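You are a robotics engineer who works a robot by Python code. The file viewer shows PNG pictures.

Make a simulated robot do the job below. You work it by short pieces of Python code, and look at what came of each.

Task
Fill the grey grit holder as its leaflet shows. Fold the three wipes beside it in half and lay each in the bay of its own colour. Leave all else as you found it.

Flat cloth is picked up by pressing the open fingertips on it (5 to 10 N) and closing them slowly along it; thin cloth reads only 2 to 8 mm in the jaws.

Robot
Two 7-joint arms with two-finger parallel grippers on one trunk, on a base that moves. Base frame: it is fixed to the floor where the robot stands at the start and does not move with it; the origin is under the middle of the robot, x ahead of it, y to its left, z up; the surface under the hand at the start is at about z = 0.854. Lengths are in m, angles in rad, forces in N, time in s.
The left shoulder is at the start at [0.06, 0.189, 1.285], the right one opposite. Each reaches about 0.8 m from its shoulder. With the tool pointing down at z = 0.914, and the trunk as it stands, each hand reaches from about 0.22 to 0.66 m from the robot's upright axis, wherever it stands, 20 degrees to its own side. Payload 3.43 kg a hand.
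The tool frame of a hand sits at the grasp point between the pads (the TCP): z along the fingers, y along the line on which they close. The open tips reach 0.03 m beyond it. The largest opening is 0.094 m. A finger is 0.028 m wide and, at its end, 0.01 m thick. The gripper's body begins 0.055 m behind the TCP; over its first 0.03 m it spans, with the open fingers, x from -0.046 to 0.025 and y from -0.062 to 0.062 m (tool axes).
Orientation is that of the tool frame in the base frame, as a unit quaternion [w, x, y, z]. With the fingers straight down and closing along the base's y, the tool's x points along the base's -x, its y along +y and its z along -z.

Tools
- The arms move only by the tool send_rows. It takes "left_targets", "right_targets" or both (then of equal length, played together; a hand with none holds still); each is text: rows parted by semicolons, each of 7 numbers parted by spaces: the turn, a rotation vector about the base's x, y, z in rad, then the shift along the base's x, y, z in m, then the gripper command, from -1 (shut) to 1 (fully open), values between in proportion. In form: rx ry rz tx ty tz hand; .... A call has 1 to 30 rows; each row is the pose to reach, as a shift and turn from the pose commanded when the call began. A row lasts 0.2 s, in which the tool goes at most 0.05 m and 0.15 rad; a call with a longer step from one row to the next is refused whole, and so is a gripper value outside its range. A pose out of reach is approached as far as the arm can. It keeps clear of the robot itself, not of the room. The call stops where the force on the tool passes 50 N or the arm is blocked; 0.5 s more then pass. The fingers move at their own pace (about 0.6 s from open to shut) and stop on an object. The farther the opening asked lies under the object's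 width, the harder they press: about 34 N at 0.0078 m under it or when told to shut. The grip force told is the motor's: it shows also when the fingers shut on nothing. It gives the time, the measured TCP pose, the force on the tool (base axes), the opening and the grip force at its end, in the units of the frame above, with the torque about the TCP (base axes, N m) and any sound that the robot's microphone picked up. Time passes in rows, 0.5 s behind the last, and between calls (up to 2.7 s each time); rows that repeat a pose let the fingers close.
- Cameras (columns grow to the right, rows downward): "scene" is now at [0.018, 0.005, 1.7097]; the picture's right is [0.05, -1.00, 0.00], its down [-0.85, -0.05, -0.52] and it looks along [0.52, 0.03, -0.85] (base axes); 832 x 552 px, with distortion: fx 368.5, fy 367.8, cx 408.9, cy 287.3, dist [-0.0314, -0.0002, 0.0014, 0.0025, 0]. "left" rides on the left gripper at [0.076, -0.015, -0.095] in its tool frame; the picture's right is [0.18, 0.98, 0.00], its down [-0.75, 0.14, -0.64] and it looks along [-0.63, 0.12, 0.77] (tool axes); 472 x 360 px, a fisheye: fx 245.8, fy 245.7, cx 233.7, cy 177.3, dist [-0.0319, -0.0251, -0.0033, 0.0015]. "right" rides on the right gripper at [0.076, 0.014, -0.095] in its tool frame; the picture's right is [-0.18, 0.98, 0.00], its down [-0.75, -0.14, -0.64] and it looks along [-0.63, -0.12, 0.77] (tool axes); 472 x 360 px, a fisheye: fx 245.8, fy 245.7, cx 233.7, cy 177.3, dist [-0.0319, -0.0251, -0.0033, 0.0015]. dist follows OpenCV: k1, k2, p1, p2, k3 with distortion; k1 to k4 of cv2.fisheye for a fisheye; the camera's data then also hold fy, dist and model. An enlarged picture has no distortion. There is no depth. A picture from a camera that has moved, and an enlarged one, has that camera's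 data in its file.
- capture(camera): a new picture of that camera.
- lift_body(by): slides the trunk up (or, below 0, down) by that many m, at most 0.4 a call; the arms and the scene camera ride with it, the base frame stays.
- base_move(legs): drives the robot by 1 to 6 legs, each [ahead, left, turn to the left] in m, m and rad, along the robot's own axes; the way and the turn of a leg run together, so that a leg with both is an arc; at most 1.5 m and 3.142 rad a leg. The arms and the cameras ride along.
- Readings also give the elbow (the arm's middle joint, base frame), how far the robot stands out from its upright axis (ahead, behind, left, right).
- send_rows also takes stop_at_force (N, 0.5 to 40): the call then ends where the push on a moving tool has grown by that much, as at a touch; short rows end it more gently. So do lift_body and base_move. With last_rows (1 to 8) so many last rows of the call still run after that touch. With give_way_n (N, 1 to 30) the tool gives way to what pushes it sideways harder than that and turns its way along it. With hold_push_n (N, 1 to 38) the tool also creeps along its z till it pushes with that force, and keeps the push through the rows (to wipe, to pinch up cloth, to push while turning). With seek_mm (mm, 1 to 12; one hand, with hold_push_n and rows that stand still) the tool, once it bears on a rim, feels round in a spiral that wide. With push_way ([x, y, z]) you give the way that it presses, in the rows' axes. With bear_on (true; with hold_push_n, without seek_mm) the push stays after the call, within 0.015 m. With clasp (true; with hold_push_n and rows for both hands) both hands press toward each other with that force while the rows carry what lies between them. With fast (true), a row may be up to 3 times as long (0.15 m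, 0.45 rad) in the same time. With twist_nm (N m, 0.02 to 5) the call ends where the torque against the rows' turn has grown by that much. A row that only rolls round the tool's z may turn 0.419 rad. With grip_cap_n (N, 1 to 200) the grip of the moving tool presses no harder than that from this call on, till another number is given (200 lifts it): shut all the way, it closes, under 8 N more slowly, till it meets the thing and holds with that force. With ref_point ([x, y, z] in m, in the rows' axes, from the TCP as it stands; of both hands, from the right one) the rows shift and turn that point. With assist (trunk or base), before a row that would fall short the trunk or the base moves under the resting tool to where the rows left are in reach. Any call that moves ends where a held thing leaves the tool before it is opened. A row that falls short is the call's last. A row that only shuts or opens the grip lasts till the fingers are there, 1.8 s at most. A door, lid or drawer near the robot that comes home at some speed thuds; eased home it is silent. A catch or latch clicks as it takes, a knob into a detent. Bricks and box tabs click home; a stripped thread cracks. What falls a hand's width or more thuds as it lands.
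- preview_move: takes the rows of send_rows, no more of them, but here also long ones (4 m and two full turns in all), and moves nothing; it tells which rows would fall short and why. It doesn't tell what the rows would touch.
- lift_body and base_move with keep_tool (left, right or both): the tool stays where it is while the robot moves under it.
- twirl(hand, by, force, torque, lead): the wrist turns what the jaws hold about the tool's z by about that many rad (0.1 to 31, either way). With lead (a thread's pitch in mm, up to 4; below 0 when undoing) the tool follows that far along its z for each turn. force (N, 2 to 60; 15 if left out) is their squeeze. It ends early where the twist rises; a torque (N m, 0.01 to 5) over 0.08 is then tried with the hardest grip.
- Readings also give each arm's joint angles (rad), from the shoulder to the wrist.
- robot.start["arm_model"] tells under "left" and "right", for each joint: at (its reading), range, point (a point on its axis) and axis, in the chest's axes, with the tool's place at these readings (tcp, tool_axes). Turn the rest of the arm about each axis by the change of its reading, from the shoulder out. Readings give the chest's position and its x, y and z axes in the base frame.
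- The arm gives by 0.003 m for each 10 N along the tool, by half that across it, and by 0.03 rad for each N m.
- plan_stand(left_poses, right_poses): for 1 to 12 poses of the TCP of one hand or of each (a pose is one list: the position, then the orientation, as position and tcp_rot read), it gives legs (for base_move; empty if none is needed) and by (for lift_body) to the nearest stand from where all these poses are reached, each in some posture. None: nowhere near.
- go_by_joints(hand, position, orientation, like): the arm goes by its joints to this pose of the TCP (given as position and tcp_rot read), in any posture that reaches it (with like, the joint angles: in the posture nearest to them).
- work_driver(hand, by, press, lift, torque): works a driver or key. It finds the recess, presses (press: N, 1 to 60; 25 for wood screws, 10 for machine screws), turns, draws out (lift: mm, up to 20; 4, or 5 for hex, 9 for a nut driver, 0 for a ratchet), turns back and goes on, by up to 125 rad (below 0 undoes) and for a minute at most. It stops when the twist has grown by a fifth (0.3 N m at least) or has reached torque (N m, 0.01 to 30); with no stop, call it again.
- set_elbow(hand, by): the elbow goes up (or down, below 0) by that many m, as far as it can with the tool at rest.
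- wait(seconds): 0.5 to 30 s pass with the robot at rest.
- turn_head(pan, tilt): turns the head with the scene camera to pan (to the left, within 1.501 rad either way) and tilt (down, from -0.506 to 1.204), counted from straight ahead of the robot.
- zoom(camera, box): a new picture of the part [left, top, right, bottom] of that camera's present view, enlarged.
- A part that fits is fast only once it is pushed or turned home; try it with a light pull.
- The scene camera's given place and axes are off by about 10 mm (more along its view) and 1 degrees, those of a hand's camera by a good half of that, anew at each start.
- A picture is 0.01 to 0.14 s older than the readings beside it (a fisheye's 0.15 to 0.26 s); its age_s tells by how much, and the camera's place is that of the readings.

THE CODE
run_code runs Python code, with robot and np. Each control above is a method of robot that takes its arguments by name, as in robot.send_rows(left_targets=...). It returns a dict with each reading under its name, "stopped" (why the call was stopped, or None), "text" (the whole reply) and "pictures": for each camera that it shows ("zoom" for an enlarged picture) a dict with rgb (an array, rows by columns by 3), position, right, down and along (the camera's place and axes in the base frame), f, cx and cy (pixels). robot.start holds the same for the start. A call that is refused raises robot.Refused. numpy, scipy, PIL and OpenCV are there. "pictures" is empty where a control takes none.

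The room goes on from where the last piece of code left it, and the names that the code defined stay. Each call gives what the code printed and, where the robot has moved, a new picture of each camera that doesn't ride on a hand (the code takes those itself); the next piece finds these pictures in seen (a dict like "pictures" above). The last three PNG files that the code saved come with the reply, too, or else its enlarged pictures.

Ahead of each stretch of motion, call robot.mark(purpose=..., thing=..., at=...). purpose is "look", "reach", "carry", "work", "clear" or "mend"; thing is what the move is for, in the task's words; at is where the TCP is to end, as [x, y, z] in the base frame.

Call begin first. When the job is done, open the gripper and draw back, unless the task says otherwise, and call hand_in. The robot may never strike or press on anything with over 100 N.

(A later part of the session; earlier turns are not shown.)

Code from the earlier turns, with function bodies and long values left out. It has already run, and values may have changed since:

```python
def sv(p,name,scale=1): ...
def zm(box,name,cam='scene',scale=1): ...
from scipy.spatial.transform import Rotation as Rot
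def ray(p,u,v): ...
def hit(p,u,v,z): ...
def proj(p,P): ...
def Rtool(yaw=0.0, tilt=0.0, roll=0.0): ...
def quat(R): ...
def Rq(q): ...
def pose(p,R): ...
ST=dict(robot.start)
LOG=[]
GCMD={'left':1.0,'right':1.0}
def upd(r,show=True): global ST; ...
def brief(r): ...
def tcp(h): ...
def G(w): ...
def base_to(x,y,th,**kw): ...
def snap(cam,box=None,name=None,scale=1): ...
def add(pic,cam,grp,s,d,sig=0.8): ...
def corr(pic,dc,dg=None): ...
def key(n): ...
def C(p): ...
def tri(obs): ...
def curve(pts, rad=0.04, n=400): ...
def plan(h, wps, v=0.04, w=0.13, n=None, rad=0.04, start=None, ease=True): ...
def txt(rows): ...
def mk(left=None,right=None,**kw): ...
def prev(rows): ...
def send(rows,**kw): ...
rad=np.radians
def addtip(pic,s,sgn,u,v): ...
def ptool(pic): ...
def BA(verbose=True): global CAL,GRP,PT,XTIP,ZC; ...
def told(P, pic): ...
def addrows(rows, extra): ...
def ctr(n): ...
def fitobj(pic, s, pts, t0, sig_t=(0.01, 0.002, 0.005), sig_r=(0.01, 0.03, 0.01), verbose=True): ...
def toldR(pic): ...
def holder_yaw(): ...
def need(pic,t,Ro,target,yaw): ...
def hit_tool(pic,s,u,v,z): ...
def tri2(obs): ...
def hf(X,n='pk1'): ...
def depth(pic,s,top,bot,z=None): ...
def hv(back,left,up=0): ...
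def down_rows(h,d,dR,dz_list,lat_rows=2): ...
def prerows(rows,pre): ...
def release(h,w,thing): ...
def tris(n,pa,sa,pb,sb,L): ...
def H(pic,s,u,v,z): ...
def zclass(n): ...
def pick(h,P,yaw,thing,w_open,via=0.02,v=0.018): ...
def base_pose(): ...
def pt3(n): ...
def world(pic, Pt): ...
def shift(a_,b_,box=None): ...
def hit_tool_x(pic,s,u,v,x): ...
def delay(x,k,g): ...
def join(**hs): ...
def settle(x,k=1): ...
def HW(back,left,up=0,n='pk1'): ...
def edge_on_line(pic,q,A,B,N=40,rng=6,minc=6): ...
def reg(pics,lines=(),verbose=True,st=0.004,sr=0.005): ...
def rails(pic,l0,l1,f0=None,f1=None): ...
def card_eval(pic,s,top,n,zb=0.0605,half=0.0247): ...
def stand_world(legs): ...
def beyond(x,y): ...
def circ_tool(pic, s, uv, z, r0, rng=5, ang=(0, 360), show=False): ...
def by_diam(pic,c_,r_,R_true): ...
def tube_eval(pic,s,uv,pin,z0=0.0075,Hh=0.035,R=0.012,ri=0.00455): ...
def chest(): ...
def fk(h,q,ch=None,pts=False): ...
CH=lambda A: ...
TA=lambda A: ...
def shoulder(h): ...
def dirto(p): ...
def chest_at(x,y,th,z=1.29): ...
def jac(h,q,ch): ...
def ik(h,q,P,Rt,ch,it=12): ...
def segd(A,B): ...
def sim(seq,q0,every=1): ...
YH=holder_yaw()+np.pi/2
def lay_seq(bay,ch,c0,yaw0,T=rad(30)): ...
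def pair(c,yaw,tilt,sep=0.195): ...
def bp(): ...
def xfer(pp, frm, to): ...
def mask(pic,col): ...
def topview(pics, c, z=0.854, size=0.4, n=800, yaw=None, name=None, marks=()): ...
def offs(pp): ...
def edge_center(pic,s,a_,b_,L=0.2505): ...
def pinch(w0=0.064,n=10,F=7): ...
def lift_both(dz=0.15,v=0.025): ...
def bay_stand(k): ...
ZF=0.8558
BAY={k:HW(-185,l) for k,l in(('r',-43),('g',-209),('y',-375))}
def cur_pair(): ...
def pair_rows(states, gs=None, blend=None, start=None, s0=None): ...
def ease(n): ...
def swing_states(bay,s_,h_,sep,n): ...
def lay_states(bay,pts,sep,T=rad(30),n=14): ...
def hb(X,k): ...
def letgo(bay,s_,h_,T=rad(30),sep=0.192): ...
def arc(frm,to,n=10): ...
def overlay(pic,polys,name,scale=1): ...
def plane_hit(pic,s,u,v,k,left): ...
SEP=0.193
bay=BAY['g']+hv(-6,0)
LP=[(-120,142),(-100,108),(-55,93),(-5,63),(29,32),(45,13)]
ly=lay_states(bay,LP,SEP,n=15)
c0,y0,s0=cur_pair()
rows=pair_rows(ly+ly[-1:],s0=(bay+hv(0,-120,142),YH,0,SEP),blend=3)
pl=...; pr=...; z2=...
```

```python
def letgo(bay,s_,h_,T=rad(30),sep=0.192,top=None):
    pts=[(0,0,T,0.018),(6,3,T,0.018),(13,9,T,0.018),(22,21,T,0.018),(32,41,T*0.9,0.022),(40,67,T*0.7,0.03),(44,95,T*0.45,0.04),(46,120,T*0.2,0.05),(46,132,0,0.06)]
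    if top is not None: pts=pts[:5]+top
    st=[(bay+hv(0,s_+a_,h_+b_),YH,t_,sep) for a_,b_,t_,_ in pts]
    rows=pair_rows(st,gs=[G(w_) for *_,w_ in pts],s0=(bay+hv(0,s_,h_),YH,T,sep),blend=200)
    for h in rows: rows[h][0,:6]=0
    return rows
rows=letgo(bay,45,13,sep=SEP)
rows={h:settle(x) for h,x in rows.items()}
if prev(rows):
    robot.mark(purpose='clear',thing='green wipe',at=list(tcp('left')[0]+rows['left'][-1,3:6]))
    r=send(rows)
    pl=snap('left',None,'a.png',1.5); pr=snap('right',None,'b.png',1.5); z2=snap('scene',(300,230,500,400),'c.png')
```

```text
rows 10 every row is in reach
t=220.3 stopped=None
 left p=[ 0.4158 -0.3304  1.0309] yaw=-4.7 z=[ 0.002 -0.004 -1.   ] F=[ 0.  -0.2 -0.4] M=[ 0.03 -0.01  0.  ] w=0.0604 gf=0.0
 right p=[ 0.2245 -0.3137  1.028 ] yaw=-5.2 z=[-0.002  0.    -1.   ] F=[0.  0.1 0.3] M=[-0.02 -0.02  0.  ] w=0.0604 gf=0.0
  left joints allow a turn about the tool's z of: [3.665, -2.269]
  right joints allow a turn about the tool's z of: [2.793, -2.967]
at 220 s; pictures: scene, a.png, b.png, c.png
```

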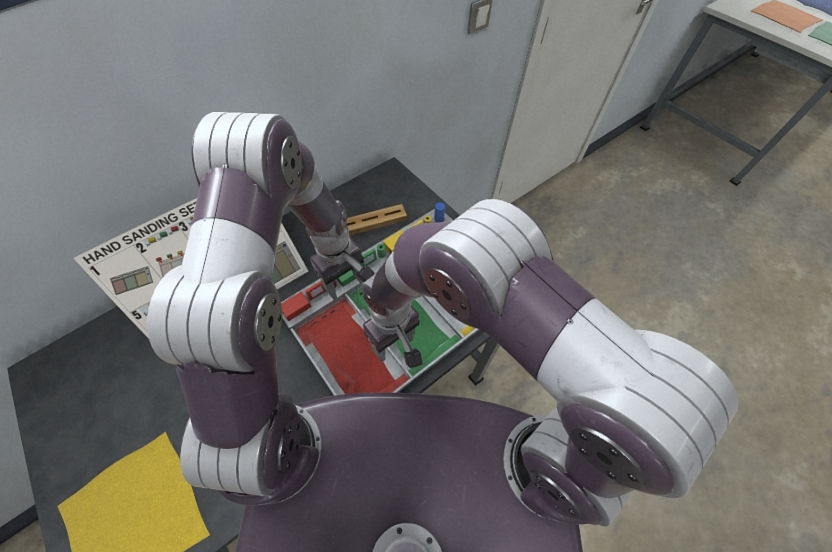

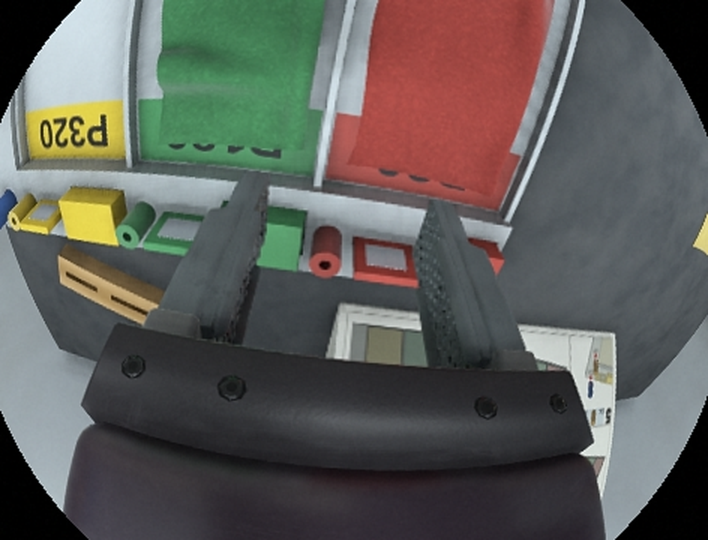

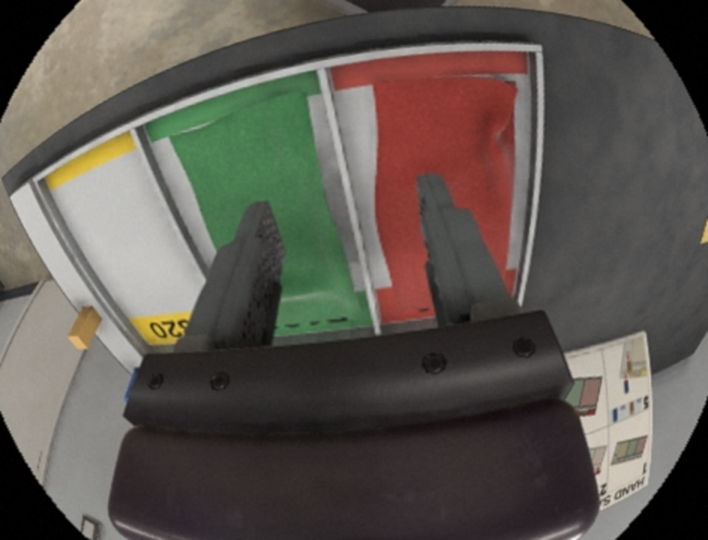

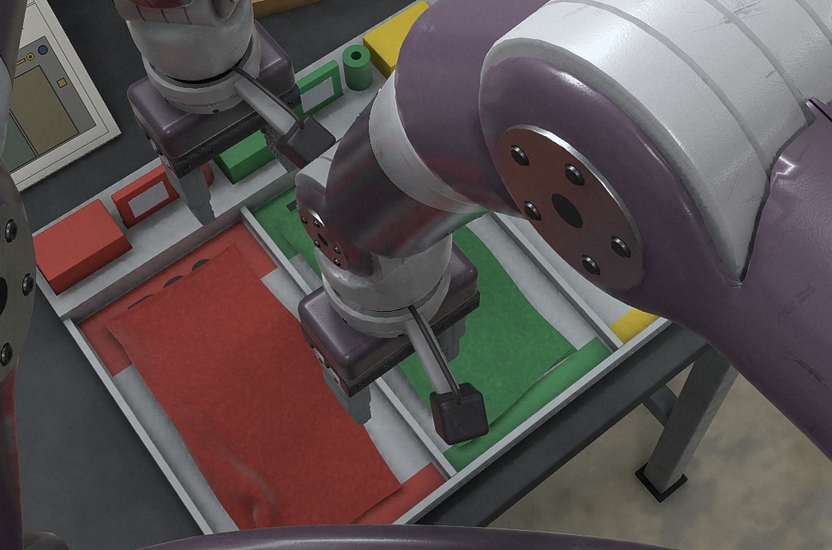

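```python
z1=snap('left',(80,0,230,125),'a.png',1.8); z4=snap('right',(90,35,260,230),'b.png',1.8)
print('left',[hb(H(pl,1.5,u,v,ZF+0.002),'g') for u,v in [(162,143),(305,152),(162,95),(160,35),(322,30),(312,95)]])
print('right',[hb(H(pr,1.5,u,v,ZF+0.002),'g') for u,v in [(171,137),(305,93),(355,315),(330,200)]])
im,g=topview(pl,BAY['g'][:2]+np.array([0.05,0]),z=ZF+0.002,size=0.3,name='c.png')
```

```text
left [array([130., -61.,   2.]), array([126.,  62.,   2.]), array([ 87., -61.,   2.]), array([ 35., -66.,   2.]), array([28., 60.,  2.]), array([79., 61.,  2.])]
right [array([-126.,  -56.,    2.]), array([-129.,   64.,    2.]), array([112.,  57.,   2.]), array([-33.,  62.,   2.])]
at 220 s; pictures: a.png, b.png, c.png
```

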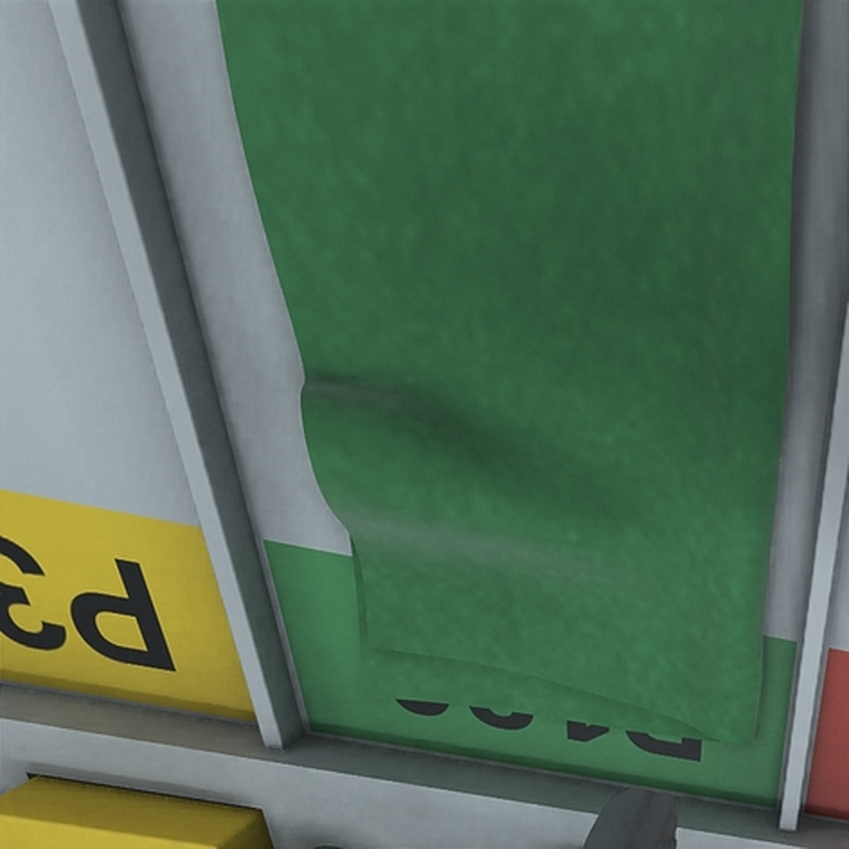

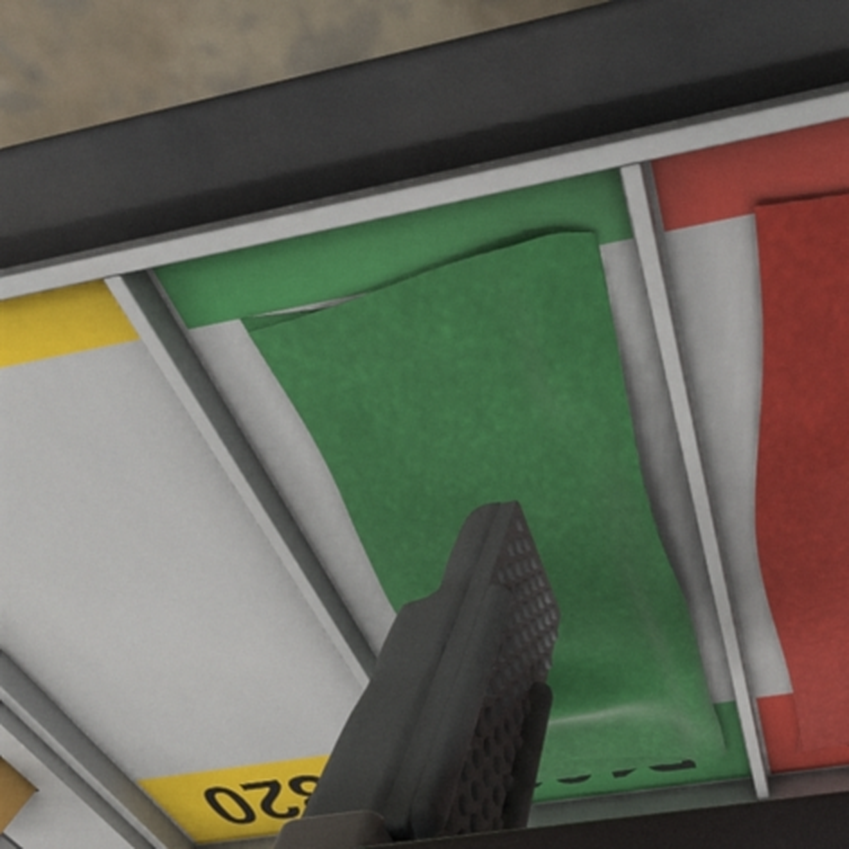

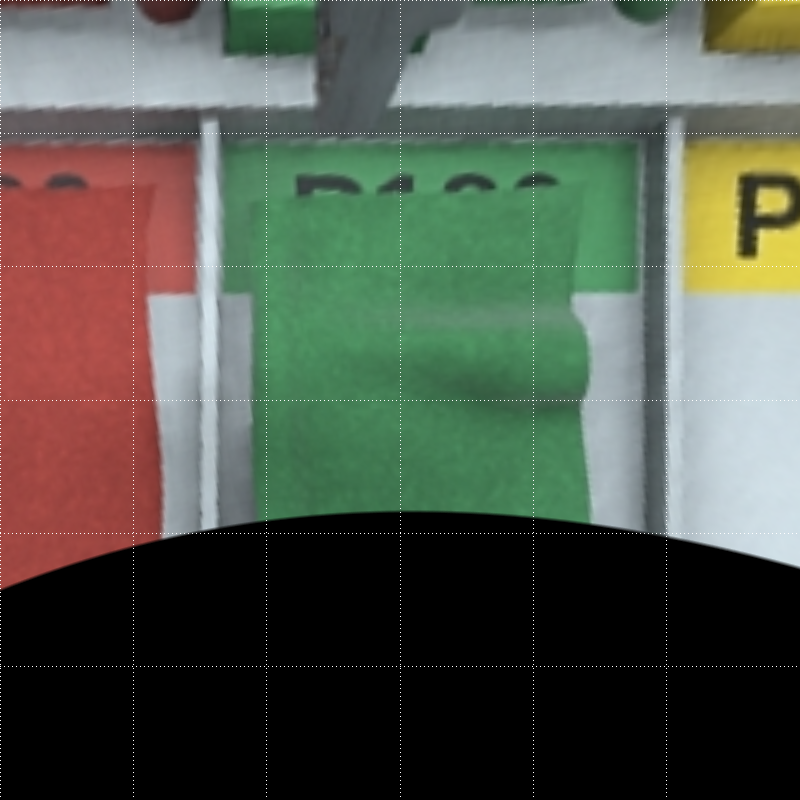

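```python
q0={h:np.array(ST[h+'_joint angles']) for h in('left','right')}
cy=np.array([0.360,0.313,0.854]); yy=rad(86)
for PS in [(-0.03,0.14,rad(-10)),(-0.03,0.17,rad(-12)),(-0.04,0.20,rad(-15))]:
    print(np.round(PS,3)); ch=chest_at(*PS)
    cur=xfer({h:tcp(h) for h in q0},bp(),PS)
    a_=cur['left'][0]+0.03*cur['left'][1][:,2]; b_=cur['right'][0]+0.03*cur['right'][1][:,2]; c0=(a_+b_)/2; y0=np.arctan2(*(a_-b_)[1::-1]); print(c0.round(3),np.degrees(y0))
    seq=[(ch,pair(c0+(cy-c0)*t,y0+(yy-y0)*t,0),'t%.1f'%t if i%4==0 else '') for i,t in enumerate(np.linspace(0,1,13))]
    c1=np.array([PS[0],PS[1],1.024])+Rot.from_euler('z',PS[2]).apply([0.374,0.10,0]); y1=PS[2]+rad(79)
    seq+=[(ch,pair(cy+(c1-cy)*t,yy+(y1-yy)*t,0),'up' if t==1 else '') for t in np.linspace(0,1,6)]
    sim(seq,q0)
```

```text
[-0.03   0.14  -0.175]
[0.346 0.183 0.999] 30.365673263249576
t0.0     L [-0.05  0.62  0.41  1.73  0.    0.38  0.75] R [-0.79  0.14  1.1   1.47  0.    0.43  0.09] err 0.000 0.000 gap 0.187
t0.3     L [0.13 0.69 0.49 1.74 0.   0.22 0.9 ] R [-0.8   0.38  1.08  1.27  0.    0.41 -0.23] err 0.000 0.000 gap 0.193
t0.7     L [0.31 0.8  0.55 1.71 0.   0.09 1.04] R [-0.81  0.67  1.    1.04  0.    0.44 -0.55] err 0.000 0.000 gap 0.195
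t1.0     L [ 0.47  0.93  0.59  1.63  0.04 -0.01  1.16] R [-0.82  1.01  0.82  0.76  0.    0.55 -0.85] err 0.000 0.000 gap 0.195
up       L [0.02 0.47 0.42 1.93 0.   0.32 1.36] R [-0.58  0.14  1.07  1.38  0.    0.55 -0.8 ] err 0.000 0.000 gap 0.195
[-0.03   0.17  -0.209]
[0.347 0.2   0.999] 28.3656732632496
t0.0     L [-0.05  0.62  0.41  1.73  0.    0.38  0.75] R [-0.79  0.14  1.1   1.47  0.    0.43  0.09] err 0.000 0.000 gap 0.187
t0.3     L [0.12 0.69 0.49 1.75 0.   0.22 0.92] R [-0.79  0.37  1.09  1.29  0.    0.4  -0.26] err 0.000 0.000 gap 0.193
t0.7     L [0.28 0.79 0.56 1.73 0.   0.07 1.09] R [-0.78  0.64  1.02  1.06  0.    0.42 -0.59] err 0.000 0.000 gap 0.195
t1.0     L [ 0.43  0.9   0.63  1.65  0.02 -0.04  1.25] R [-0.8   0.97  0.86  0.8   0.    0.51 -0.91] err 0.000 0.000 gap 0.195
up       L [0.02 0.45 0.46 1.91 0.   0.32 1.36] R [-0.58  0.15  1.06  1.38  0.    0.55 -0.8 ] err 0.000 0.000 gap 0.194
[-0.04   0.2   -0.262]
[0.338 0.21  0.999] 25.365673263249565
t0.0     L [-0.05  0.62  0.41  1.73  0.    0.38  0.75] R [-0.79  0.14  1.1   1.47  0.    0.43  0.09] err 0.000 0.000 gap 0.187
t0.3     L [0.11 0.69 0.49 1.75 0.   0.22 0.94] R [-0.77  0.37  1.09  1.29  0.    0.4  -0.29] err 0.000 0.000 gap 0.194
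t0.7     L [0.26 0.78 0.56 1.73 0.   0.07 1.14] R [-0.76  0.64  1.02  1.06  0.    0.42 -0.65] err 0.000 0.000 gap 0.195
t1.0     L [ 0.4   0.89  0.64  1.65  0.02 -0.05  1.34] R [-0.77  0.98  0.85  0.8   0.    0.52 -1.  ] err 0.000 0.000 gap 0.195
up       L [0.02 0.44 0.47 1.9  0.   0.33 1.36] R [-0.58  0.15  1.06  1.38  0.    0.55 -0.8 ] err 0.000 0.000 gap 0.194
at 220 s; pictures: none, as the robot has not moved
```

```python
for PS in [(-0.085,0.16,rad(-10)),(-0.085,0.20,rad(-12)),(-0.09,0.22,rad(-15)),(-0.085,0.27,rad(-12))]:
    print(np.round(PS,3)); ch=chest_at(*PS)
    cur=xfer({h:tcp(h) for h in q0},bp(),PS)
    a_=cur['left'][0]+0.03*cur['left'][1][:,2]; b_=cur['right'][0]+0.03*cur['right'][1][:,2]; c0=(a_+b_)/2; y0=np.arctan2(*(a_-b_)[1::-1]); print(c0.round(3),np.degrees(y0))
    seq=[(ch,pair(c0+(cy-c0)*t,y0+(yy-y0)*t,0),'t%.1f'%t if i in(8,12) else '') for i,t in enumerate(np.linspace(0,1,13))]
    c1=np.array([PS[0],PS[1],1.024])+Rot.from_euler('z',PS[2]).apply([0.374,0.10,0]); y1=PS[2]+rad(79)
    seq+=[(ch,pair(cy+(c1-cy)*t,yy+(y1-yy)*t,0),'up' if t==1 else '') for t in np.linspace(0,1,6)]
    sim(seq,q0)
print([ (l['clock'],l['left_joint angles'],l['right_joint angles']) for l in LOG if 154<l['clock']<155])
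```

```text
[-0.085  0.16  -0.175]
[0.291 0.203 0.999] 30.365673263249572
t0.7     L [0.26 0.86 0.48 1.6  0.   0.2  1.09] R [-0.73  0.74  0.93  0.96  0.    0.51 -0.62] err 0.000 0.000 gap 0.194
t1.0     L [0.38 1.01 0.49 1.49 0.   0.15 1.3 ] R [-0.72  1.16  0.68  0.64  0.    0.67 -0.95] err 0.000 0.000 gap 0.195
up       L [0.02 0.45 0.45 1.92 0.   0.32 1.36] R [-0.58  0.14  1.08  1.37  0.    0.56 -0.8 ] err 0.000 0.000 gap 0.194
[-0.085  0.2   -0.209]
[0.292 0.23  0.999] 28.365673263249572
t0.7     L [0.22 0.85 0.49 1.62 0.   0.18 1.16] R [-0.7   0.71  0.96  0.99  0.    0.48 -0.68] err 0.000 0.000 gap 0.194
t1.0     L [0.32 0.99 0.52 1.53 0.   0.11 1.39] R [-0.68  1.1   0.74  0.69  0.    0.62 -1.03] err 0.000 0.000 gap 0.195
up       L [0.02 0.45 0.45 1.92 0.   0.32 1.36] R [-0.58  0.14  1.07  1.37  0.    0.55 -0.8 ] err 0.000 0.000 gap 0.194
[-0.09   0.22  -0.262]
[0.288 0.23  0.999] 25.365673263249562
t0.7     L [0.23 0.84 0.5  1.63 0.   0.17 1.18] R [-0.69  0.72  0.95  0.98  0.    0.49 -0.72] err 0.000 0.000 gap 0.195
t1.0     L [0.33 0.98 0.52 1.54 0.   0.09 1.43] R [-0.68  1.12  0.71  0.67  0.    0.64 -1.08] err 0.000 0.000 gap 0.195
up       L [0.02 0.45 0.45 1.92 0.   0.32 1.36] R [-0.58  0.14  1.08  1.37  0.    0.56 -0.8 ] err 0.000 0.000 gap 0.194
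[-0.085  0.27  -0.209]
[0.292 0.3   0.999] 28.365673263249565
t0.7     L [0.09 0.86 0.49 1.61 0.01 0.19 1.28] R [-0.59  0.65  1.01  1.06  0.    0.43 -0.79] err 0.000 0.000 gap 0.195
t1.0     L [0.12 0.99 0.52 1.53 0.01 0.11 1.58] R [-0.54  0.99  0.84  0.79  0.    0.53 -1.17] err 0.000 0.000 gap 0.195
up       L [0.02 0.45 0.45 1.92 0.   0.32 1.36] R [-0.58  0.15  1.06  1.38  0.    0.55 -0.8 ] err 0.000 0.000 gap 0.194
[(154.7, [-0.108, 0.956, 0.574, 1.52, -0.031, 0.091, 1.845], [-0.384, 1.054, 0.469, 1.393, 0.007, 0.227, -1.33])]
at 220 s; pictures: none, as the robot has not moved
```

```python
PS=(-0.085,0.16,rad(-10))
robot.mark(purpose='reach',thing='yellow wipe',at=list(xfer({'left':tcp('left')},bp(),PS)['left'][0]))
r=base_to(*PS)
pg=snap('scene',None); pl=snap('left',None,'b.png',1.5); pr=snap('right',None,'c.png',1.5)
```

```text
t=223.0 stopped=None
 left p=[0.3732 0.251  1.0307] yaw=31.0 z=[-0.001 -0.004 -1.   ] F=[ 0.1 -0.3 -0.2] M=[ 0.04  0.   -0.01] w=0.0604 gf=0.0
 right p=[0.2076 0.1524 1.0281] yaw=30.6 z=[-0.002 -0.001 -1.   ] F=[ 0.2 -0.3  0.2] M=[0.01 0.   0.  ] w=0.0604 gf=0.0
base [-0.0881, 0.158, -0.17] chest [-0.0853, 0.1563, 1.2911]
at 223 s; pictures: scene, b.png, c.png
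```

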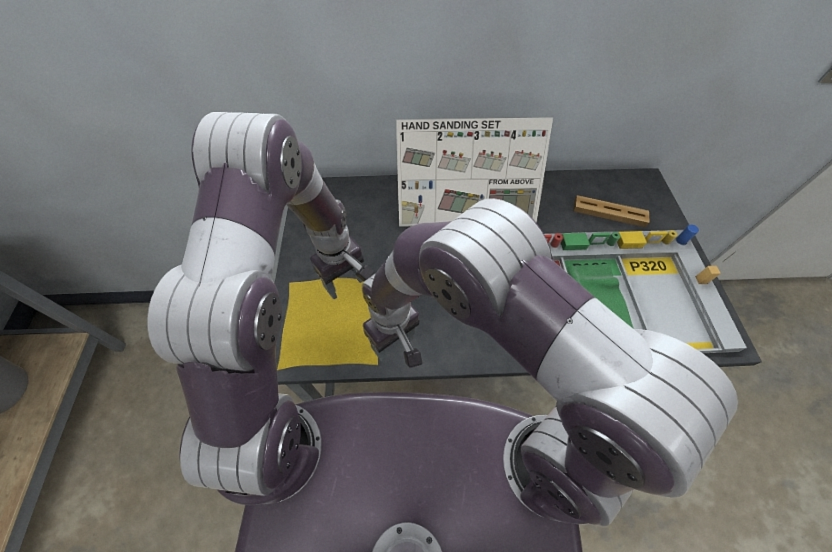

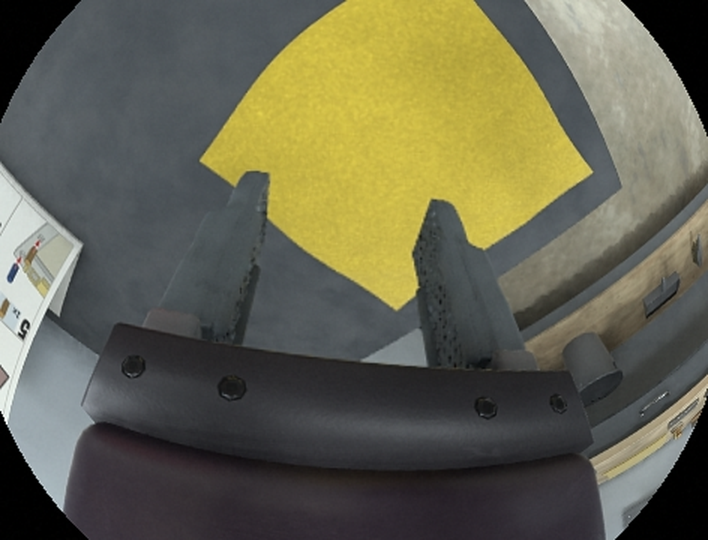

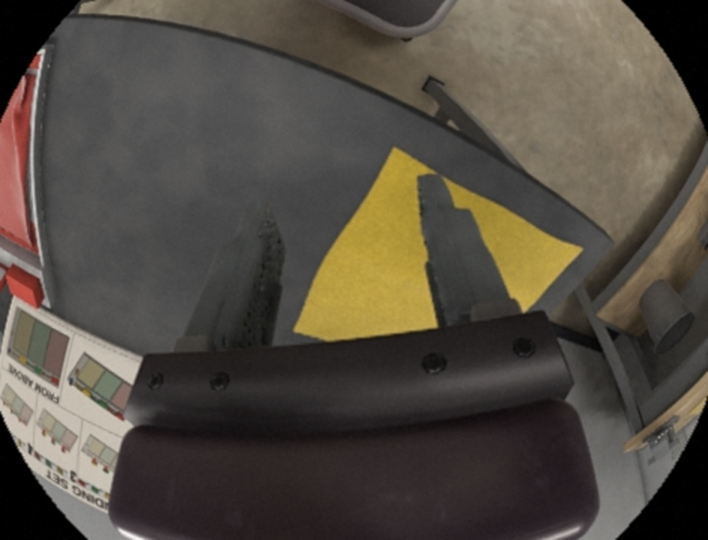

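```python
for nm,pic,pts in(('L',pl,[(199,160),(399,311),(594,173),(490,244),(265,72)]),('R',pr,[(394,147),(292,331),(584,248),(331,245)])):
    for u,v in pts: print(nm,(u,v),np.round(H(pic,1.5,u,v,0.854),4))
im,g=topview(pl,(0.36,0.313),name='a.png'); im,g=topview(pr,(0.36,0.313),name='b.png')
```

```text
L (199, 160) [0.4817 0.1771 0.854 ]
L (399, 311) [0.4963 0.4276 0.854 ]
L (594, 173) [0.2467 0.4451 0.854 ]
L (490, 244) [0.3752 0.4297 0.854 ]
L (265, 72) [0.3874 0.18   0.854 ]
R (394, 147) [0.2195 0.1953 0.854 ]
R (292, 331) [0.4672 0.1746 0.854 ]
R (584, 248) [0.2347 0.4418 0.854 ]
R (331, 245) [0.3308 0.1791 0.854 ]
at 223 s; pictures: a.png, b.png
```

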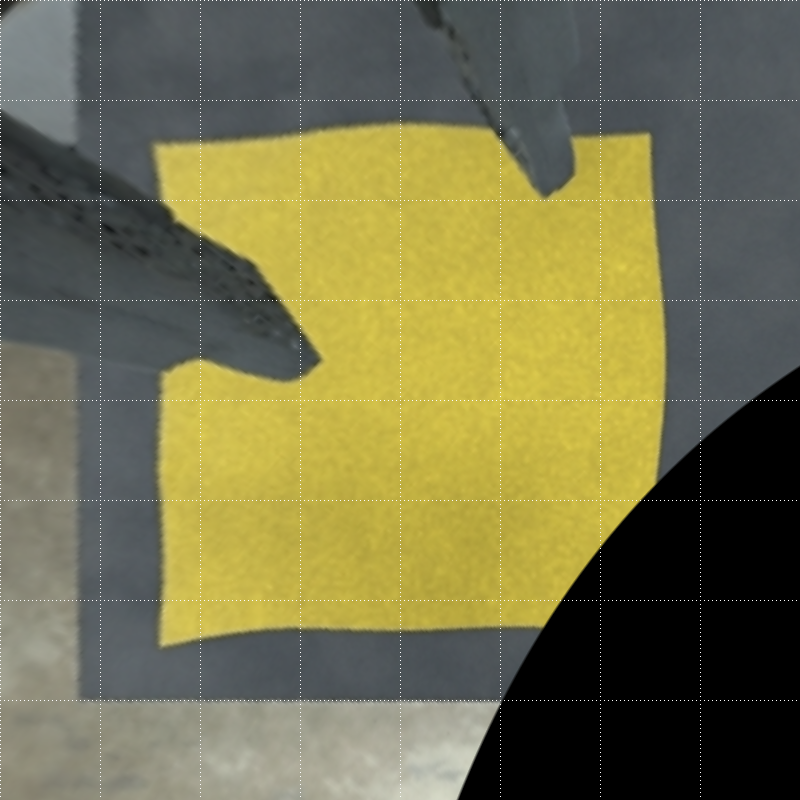

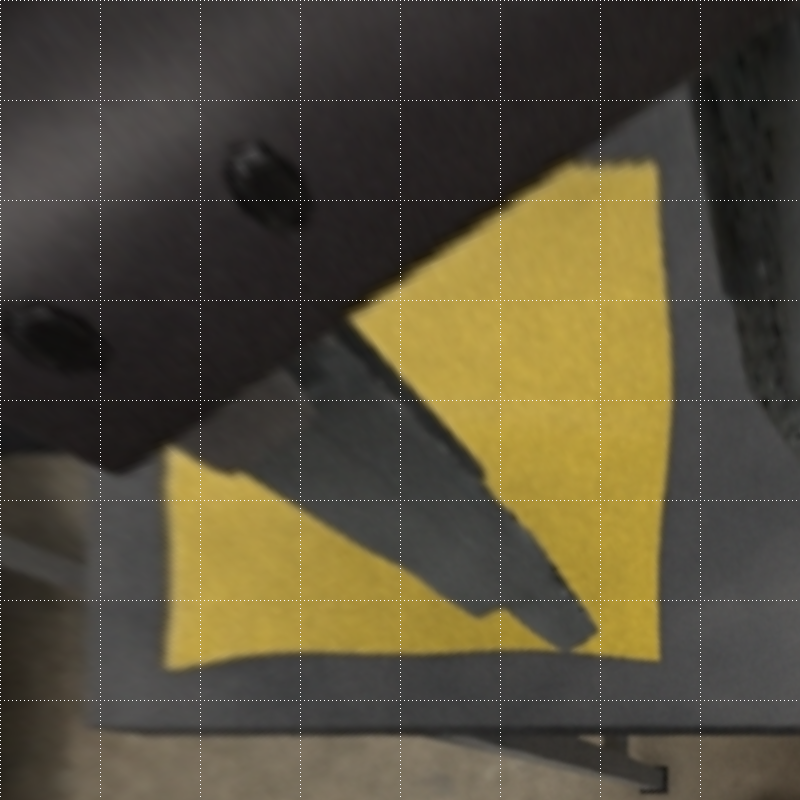

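```python
yw=rad(86.3); Rg=Rtool(yw); W0=0.066
PL=np.array([0.3715,0.401,0.896]); PR=np.array([0.3465,0.208,0.893])
rows=mk(left=[(PL+[0,0,0.05],Rg,G(W0)),(PL,None,None)],right=[(PR+[0,0,0.05],Rg,G(W0)),(PR,None,None)],v=0.032,w=0.125)
rows={h:settle(x) for h,x in rows.items()}
print([round(np.linalg.norm((tcp('left')[0]+a[3:6])-(tcp('right')[0]+b[3:6])),3) for a,b in zip(rows['left'],rows['right'])])
if prev(rows):
    robot.mark(purpose='reach',thing='yellow wipe',at=list(PL))
    send(rows)
    pl=snap('left',None,'b.png',1.5); pr=snap('right',None,'c.png',1.5)
print(ST['left_joint angles'],ST['right_joint angles'])
```

```text
[np.float64(0.188), np.float64(0.182), np.float64(0.177), np.float64(0.174), np.float64(0.175), np.float64(0.178), np.float64(0.182), np.float64(0.186), np.float64(0.193), np.float64(0.195), np.float64(0.195), np.float64(0.195)]
rows 12 every row is in reach
t=225.9 stopped=None
 left p=[0.3712 0.4007 0.8955] yaw=86.4 z=[-0.004  0.002 -1.   ] F=[-0.1 -0.2  0.1] M=[ 0.03 -0.02 -0.01] w=0.0665 gf=0.0
 right p=[0.3467 0.2081 0.8933] yaw=86.2 z=[-0.004 -0.001 -1.   ] F=[ 0.1 -0.1  0.3] M=[0.   0.   0.01] w=0.0661 gf=0.1
  left joints allow a turn about the tool's z of: [4.363, -1.571]
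  right joints allow a turn about the tool's z of: [3.84, -1.92]
[0.351, 0.97, 0.497, 1.506, -0.017, 0.168, 1.342] [-0.717, 1.079, 0.71, 0.724, 0.002, 0.63, -0.958]
at 226 s; pictures: scene, b.png, c.png
```

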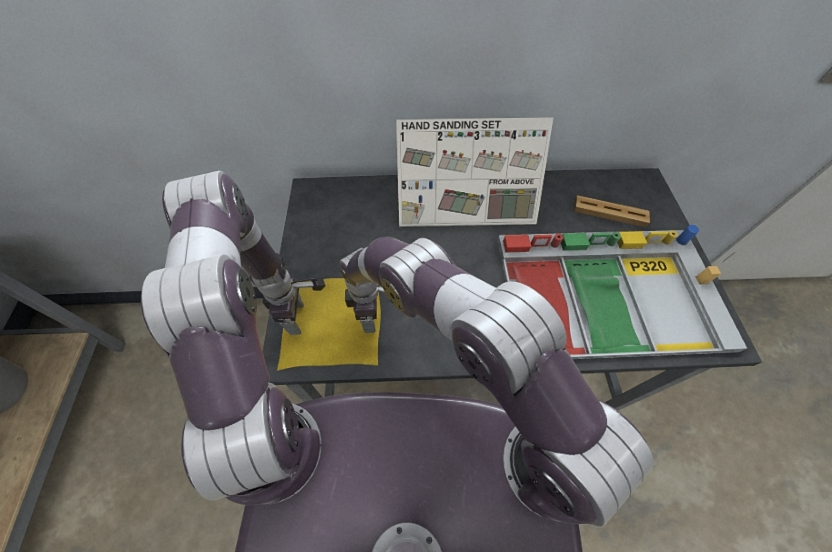

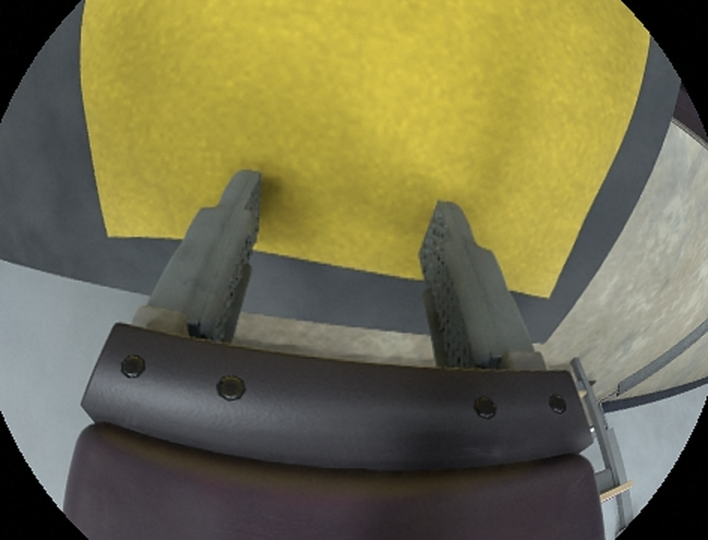

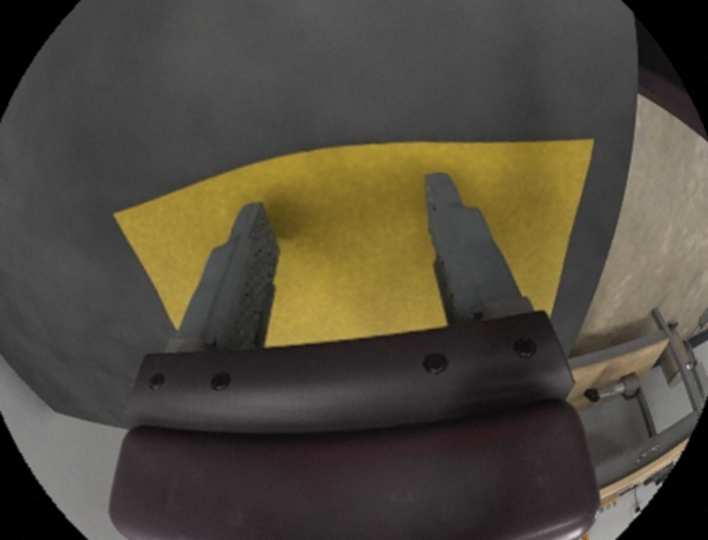

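```python
edge_center(pl,1.5,(107,236),(548,298)); edge_center(pr,1.5,(113,213),(594,139))
for pic,pts in((pl,[(258,250),(420,279)]),(pr,[(265,160),(425,142)])):
    p_,R_=ptool(pic)
    print([ (hit_tool(pic,1.5,u,v,p_[2]-0.854)*1000).round(1) for u,v in pts])
z2=snap('scene',(490,215,760,375),'a.png')
```

```text
left corners [ -39.2 -127.1   41.5] [-39.3 123.2  41.5] len 0.2503 mid y -1.8
right corners [  23.4 -125.5   39.3] [ 20.2 121.9  39.3] len 0.2473 mid y -2.4
[array([-34.5, -39.3,  41.5]), array([-38.3,  41. ,  41.5])]
[array([ 28.3, -32.2,  39.3]), array([24. , 35.6, 39.3])]
at 226 s; pictures: a.png
```

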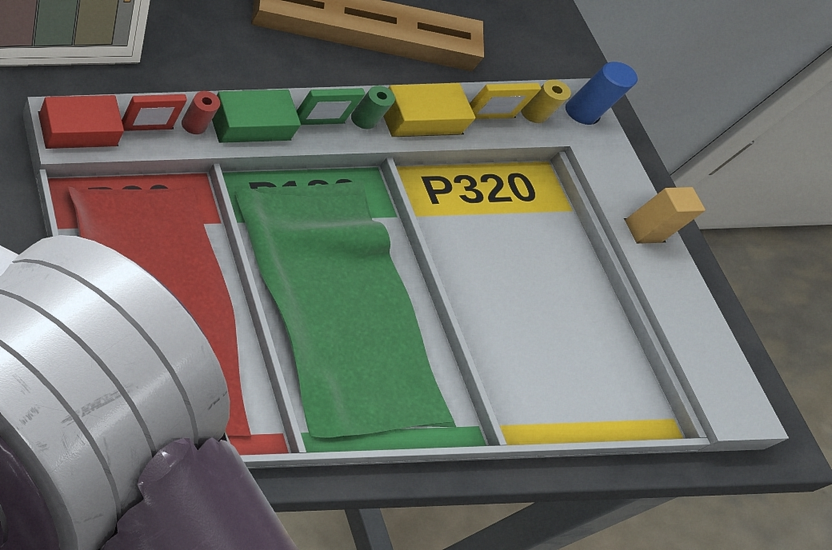

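```python
robot.mark(purpose='work',thing='yellow wipe',at=list(PL-[0,0,0.013]))
rows={}
for h,dx,dy in(('left',-0.004,-0.0018),('right',-0.003,-0.0024)):
    p_,R_=tcp(h); d=R_[:,1]*dy+R_[:,0]*dx; d[2]=-0.0075
    rows[h]=np.array([[0,0,0,*(d*0.6),GCMD[h]],[0,0,0,*d,GCMD[h]]])
send(rows)
r=pinch(W0,n=10,F=7.5)
pl=snap('left',None,'b.png',1.5); pr=snap('right',None,'c.png',1.5); z2=snap('scene',(255,255,405,380),'a.png')
```

```text
t=226.7 stopped=None
 left p=[0.3736 0.4048 0.8887] yaw=86.4 z=[-0.001  0.001 -1.   ] F=[ 0.3 -0.3 -0.3] M=[0.04 0.03 0.  ] w=0.0665 gf=0.1
 right p=[0.3495 0.2106 0.8856] yaw=86.2 z=[-0.004 -0.001 -1.   ] F=[ 0.  -0.2  0.2] M=[ 0.02 -0.02  0.  ] w=0.0661 gf=0.1
  left joints allow a turn about the tool's z of: [4.189, -1.571]
  right joints allow a turn about the tool's z of: [3.84, -1.92]
t=229.8 stopped=None
 left p=[0.3746 0.4049 0.8824] yaw=86.4 z=[ 0.003  0.003 -1.   ] F=[ 1.1 -1.7  7.2] M=[0.07 0.01 0.02] w=0.0023 gf=28.9
 right p=[0.3492 0.212  0.8798] yaw=86.2 z=[ 0.003 -0.003 -1.   ] F=[-1.2  1.6  6.7] M=[-0.02  0.05  0.01] w=0.0030 gf=33.7
  left_mean force: [0.98, -0.73, 4.92]
  right_mean force: [-1.34, 0.24, 5.32]
  left joints allow a turn about the tool's z of: [4.189, -1.571]
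  right joints allow a turn about the tool's z of: [3.84, -1.92]
at 230 s; pictures: scene, b.png, c.png, a.png
```

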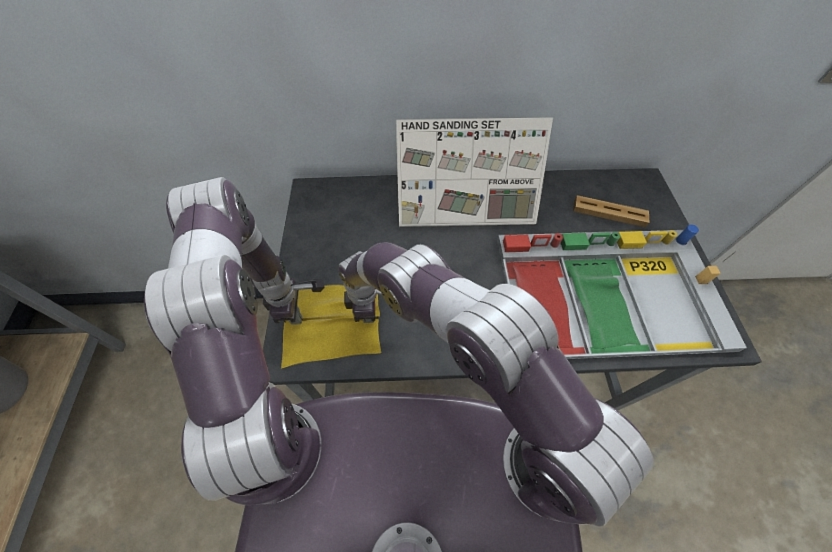

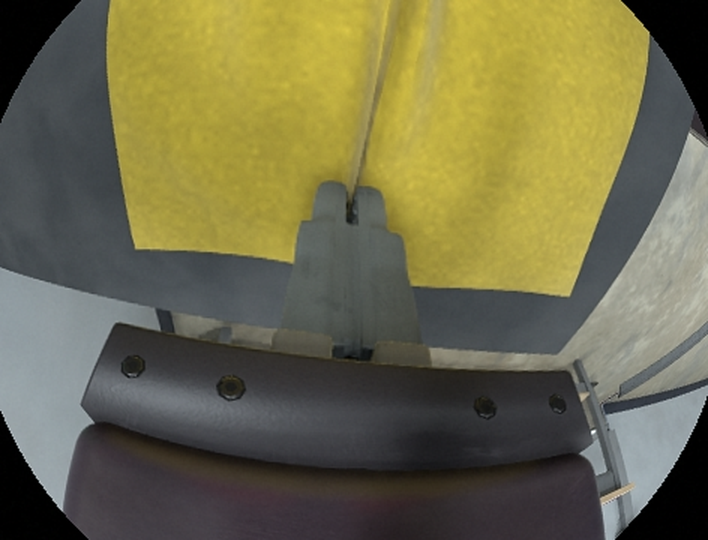

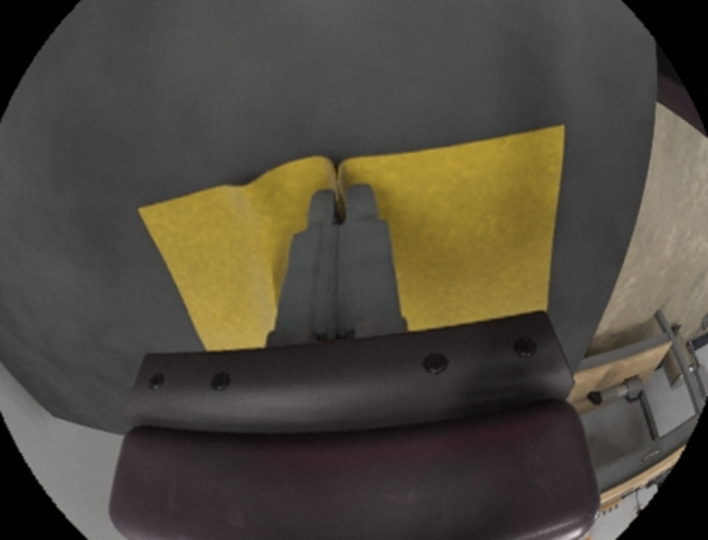

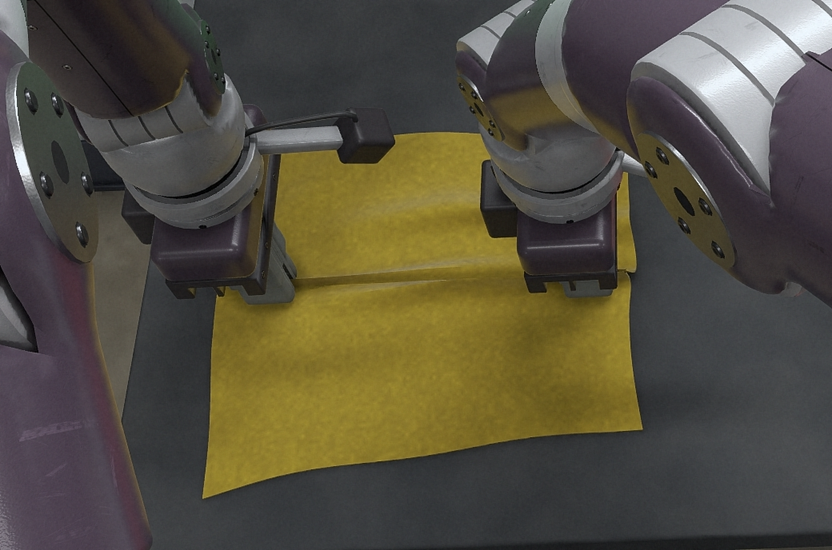

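```python
edge_center(pl,1.5,(134,249),(571,297)); edge_center(pr,1.5,(137,209),(564,125))
z1=snap('left',(170,20,320,170),'a.png',1.5); z4=snap('right',(130,70,280,190),'b.png',1.5)
print(cur_pair())
```

```text
left corners [-34.1 -99.7  28.4] [-26.1 127.1  28.4] len 0.2270 mid y 13.9
right corners [ 27.4 -95.9  25.8] [32.8 94.6 25.8] len 0.1906 mid y -1.2
(array([0.362 , 0.3084, 0.8511]), np.float64(1.43996072558125), np.float64(0.19473413947269125))
at 230 s; pictures: a.png, b.png
```

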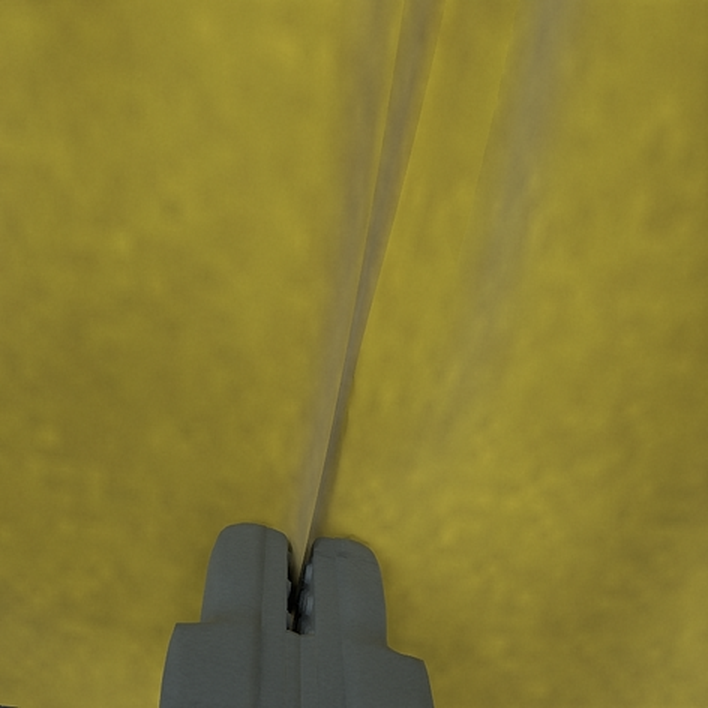

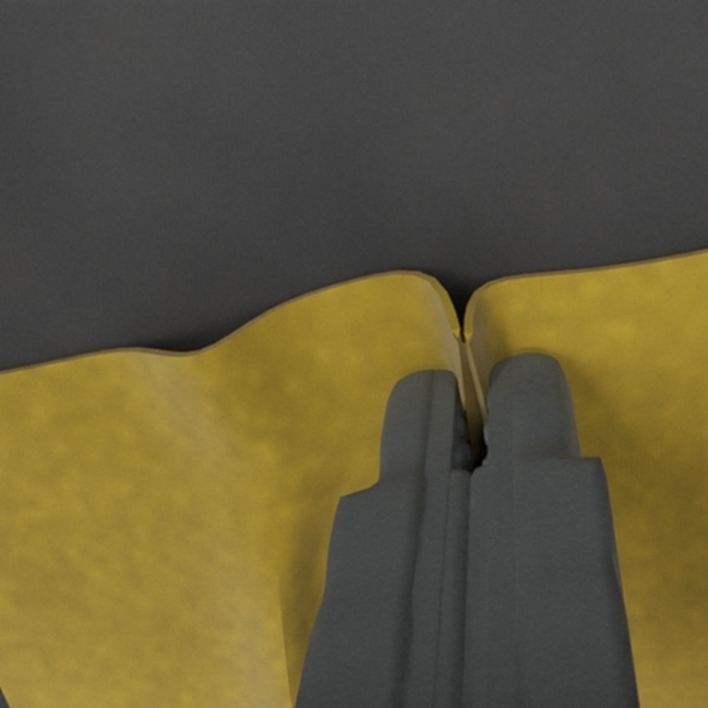

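```python
z4=snap('right',(200,92,255,152),'a.png',1.5); z2=snap('scene',(350,295,385,318),'b.png'); z3=snap('scene',(285,290,355,330),'c.png')
for u,v in [(465,335),(485,415),(462,342)]:
    pass
p_,R_=ptool(pr)
for l in LOG[-3:]: print(l['clock'],l['left_wrist_force'],l['left_moment'],l['right_wrist_force'],l['right_moment'])
```

```text
225.9 [-0.1, -0.2, 0.1] [0.03, -0.02, -0.01] [0.1, -0.1, 0.3] [0.0, 0.0, 0.01]
226.7 [0.3, -0.3, -0.3] [0.04, 0.03, 0.0] [0.0, -0.2, 0.2] [0.02, -0.02, 0.0]
229.8 [1.1, -1.7, 7.2] [0.07, 0.01, 0.02] [-1.2, 1.6, 6.7] [-0.02, 0.05, 0.01]
at 230 s; pictures: a.png, b.png, c.png
```

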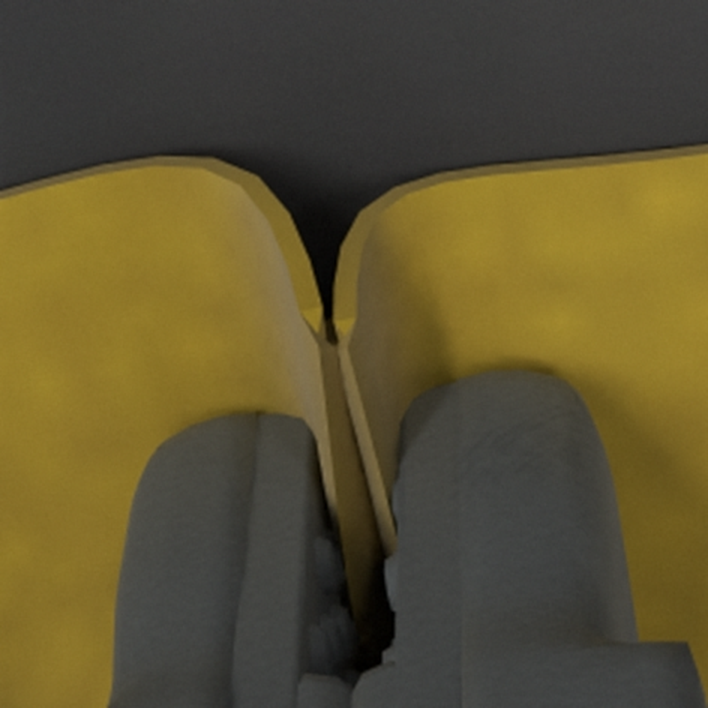

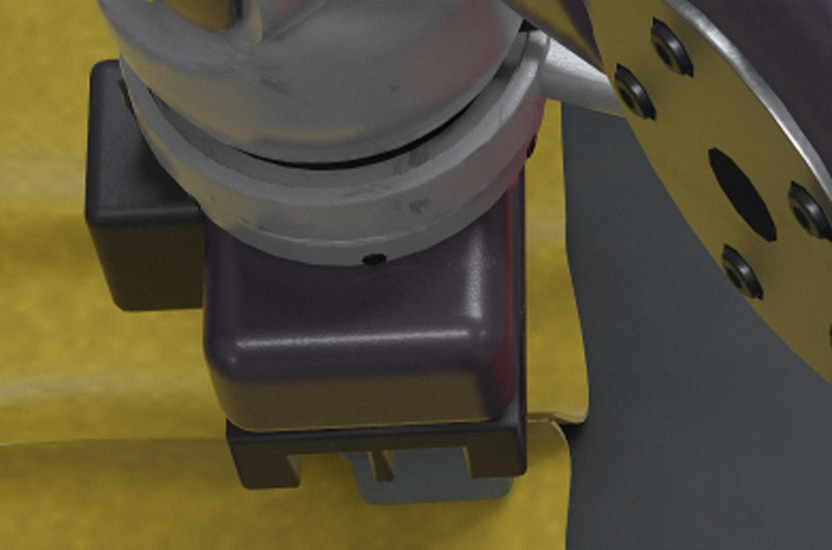

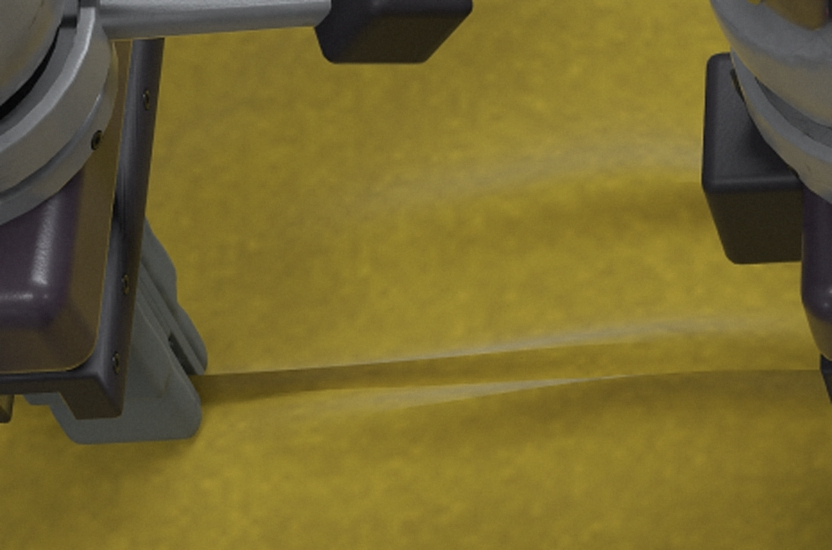

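```python
p0,R0l=tcp('left'); q0,R0r=tcp('right')
ty=R0l[:,1].copy(); ty[2]=0
g=G(0.05)
xl=np.array([[0,0,0,0,0,0.003,G(0.012)],[0,0,0,0,0,0.008,G(0.03)],[0,0,0,*(ty*0.001+[0,0,0.014]),G(0.045)],[0,0,0,*(ty*0.002+[0,0,0.016]),g],[0,0,0,*(ty*0.002+[0,0,0.016]),g],[0,0,0,*(ty*0.002+[0,0,0.016]),g]])
xr=np.array([[0,0,0,0,0,z_,-1] for z_ in (0.002,0.006,0.016,0.028,0.036,0.036)])
rows={'left':xl,'right':xr}
robot.mark(purpose='mend',thing='yellow wipe',at=list(p0+xl[-1,3:6]))
if prev(rows):
    r=send(rows)
    pl=snap('left',None,'b.png',1.5); z1=snap('left',(150,40,320,210),'c.png',1.5); z2=snap('scene',(255,255,405,380),'a.png')
```

```text
rows 6 every row is in reach
t=231.2 stopped=None
 left p=[0.372  0.4049 0.8955] yaw=86.4 z=[-0.001  0.001 -1.   ] F=[ 0.3 -0.3 -0.5] M=[ 0.04  0.04 -0.01] w=0.0498 gf=0.1
 right p=[0.3493 0.211  0.9122] yaw=86.1 z=[ 0.001 -0.004 -1.   ] F=[0.  0.2 0. ] M=[-0.01 -0.01  0.  ] w=0.0030 gf=34.0
  left joints allow a turn about the tool's z of: [4.189, -1.571]
  right joints allow a turn about the tool's z of: [3.84, -1.92]
at 231 s; pictures: scene, b.png, c.png, a.png
```

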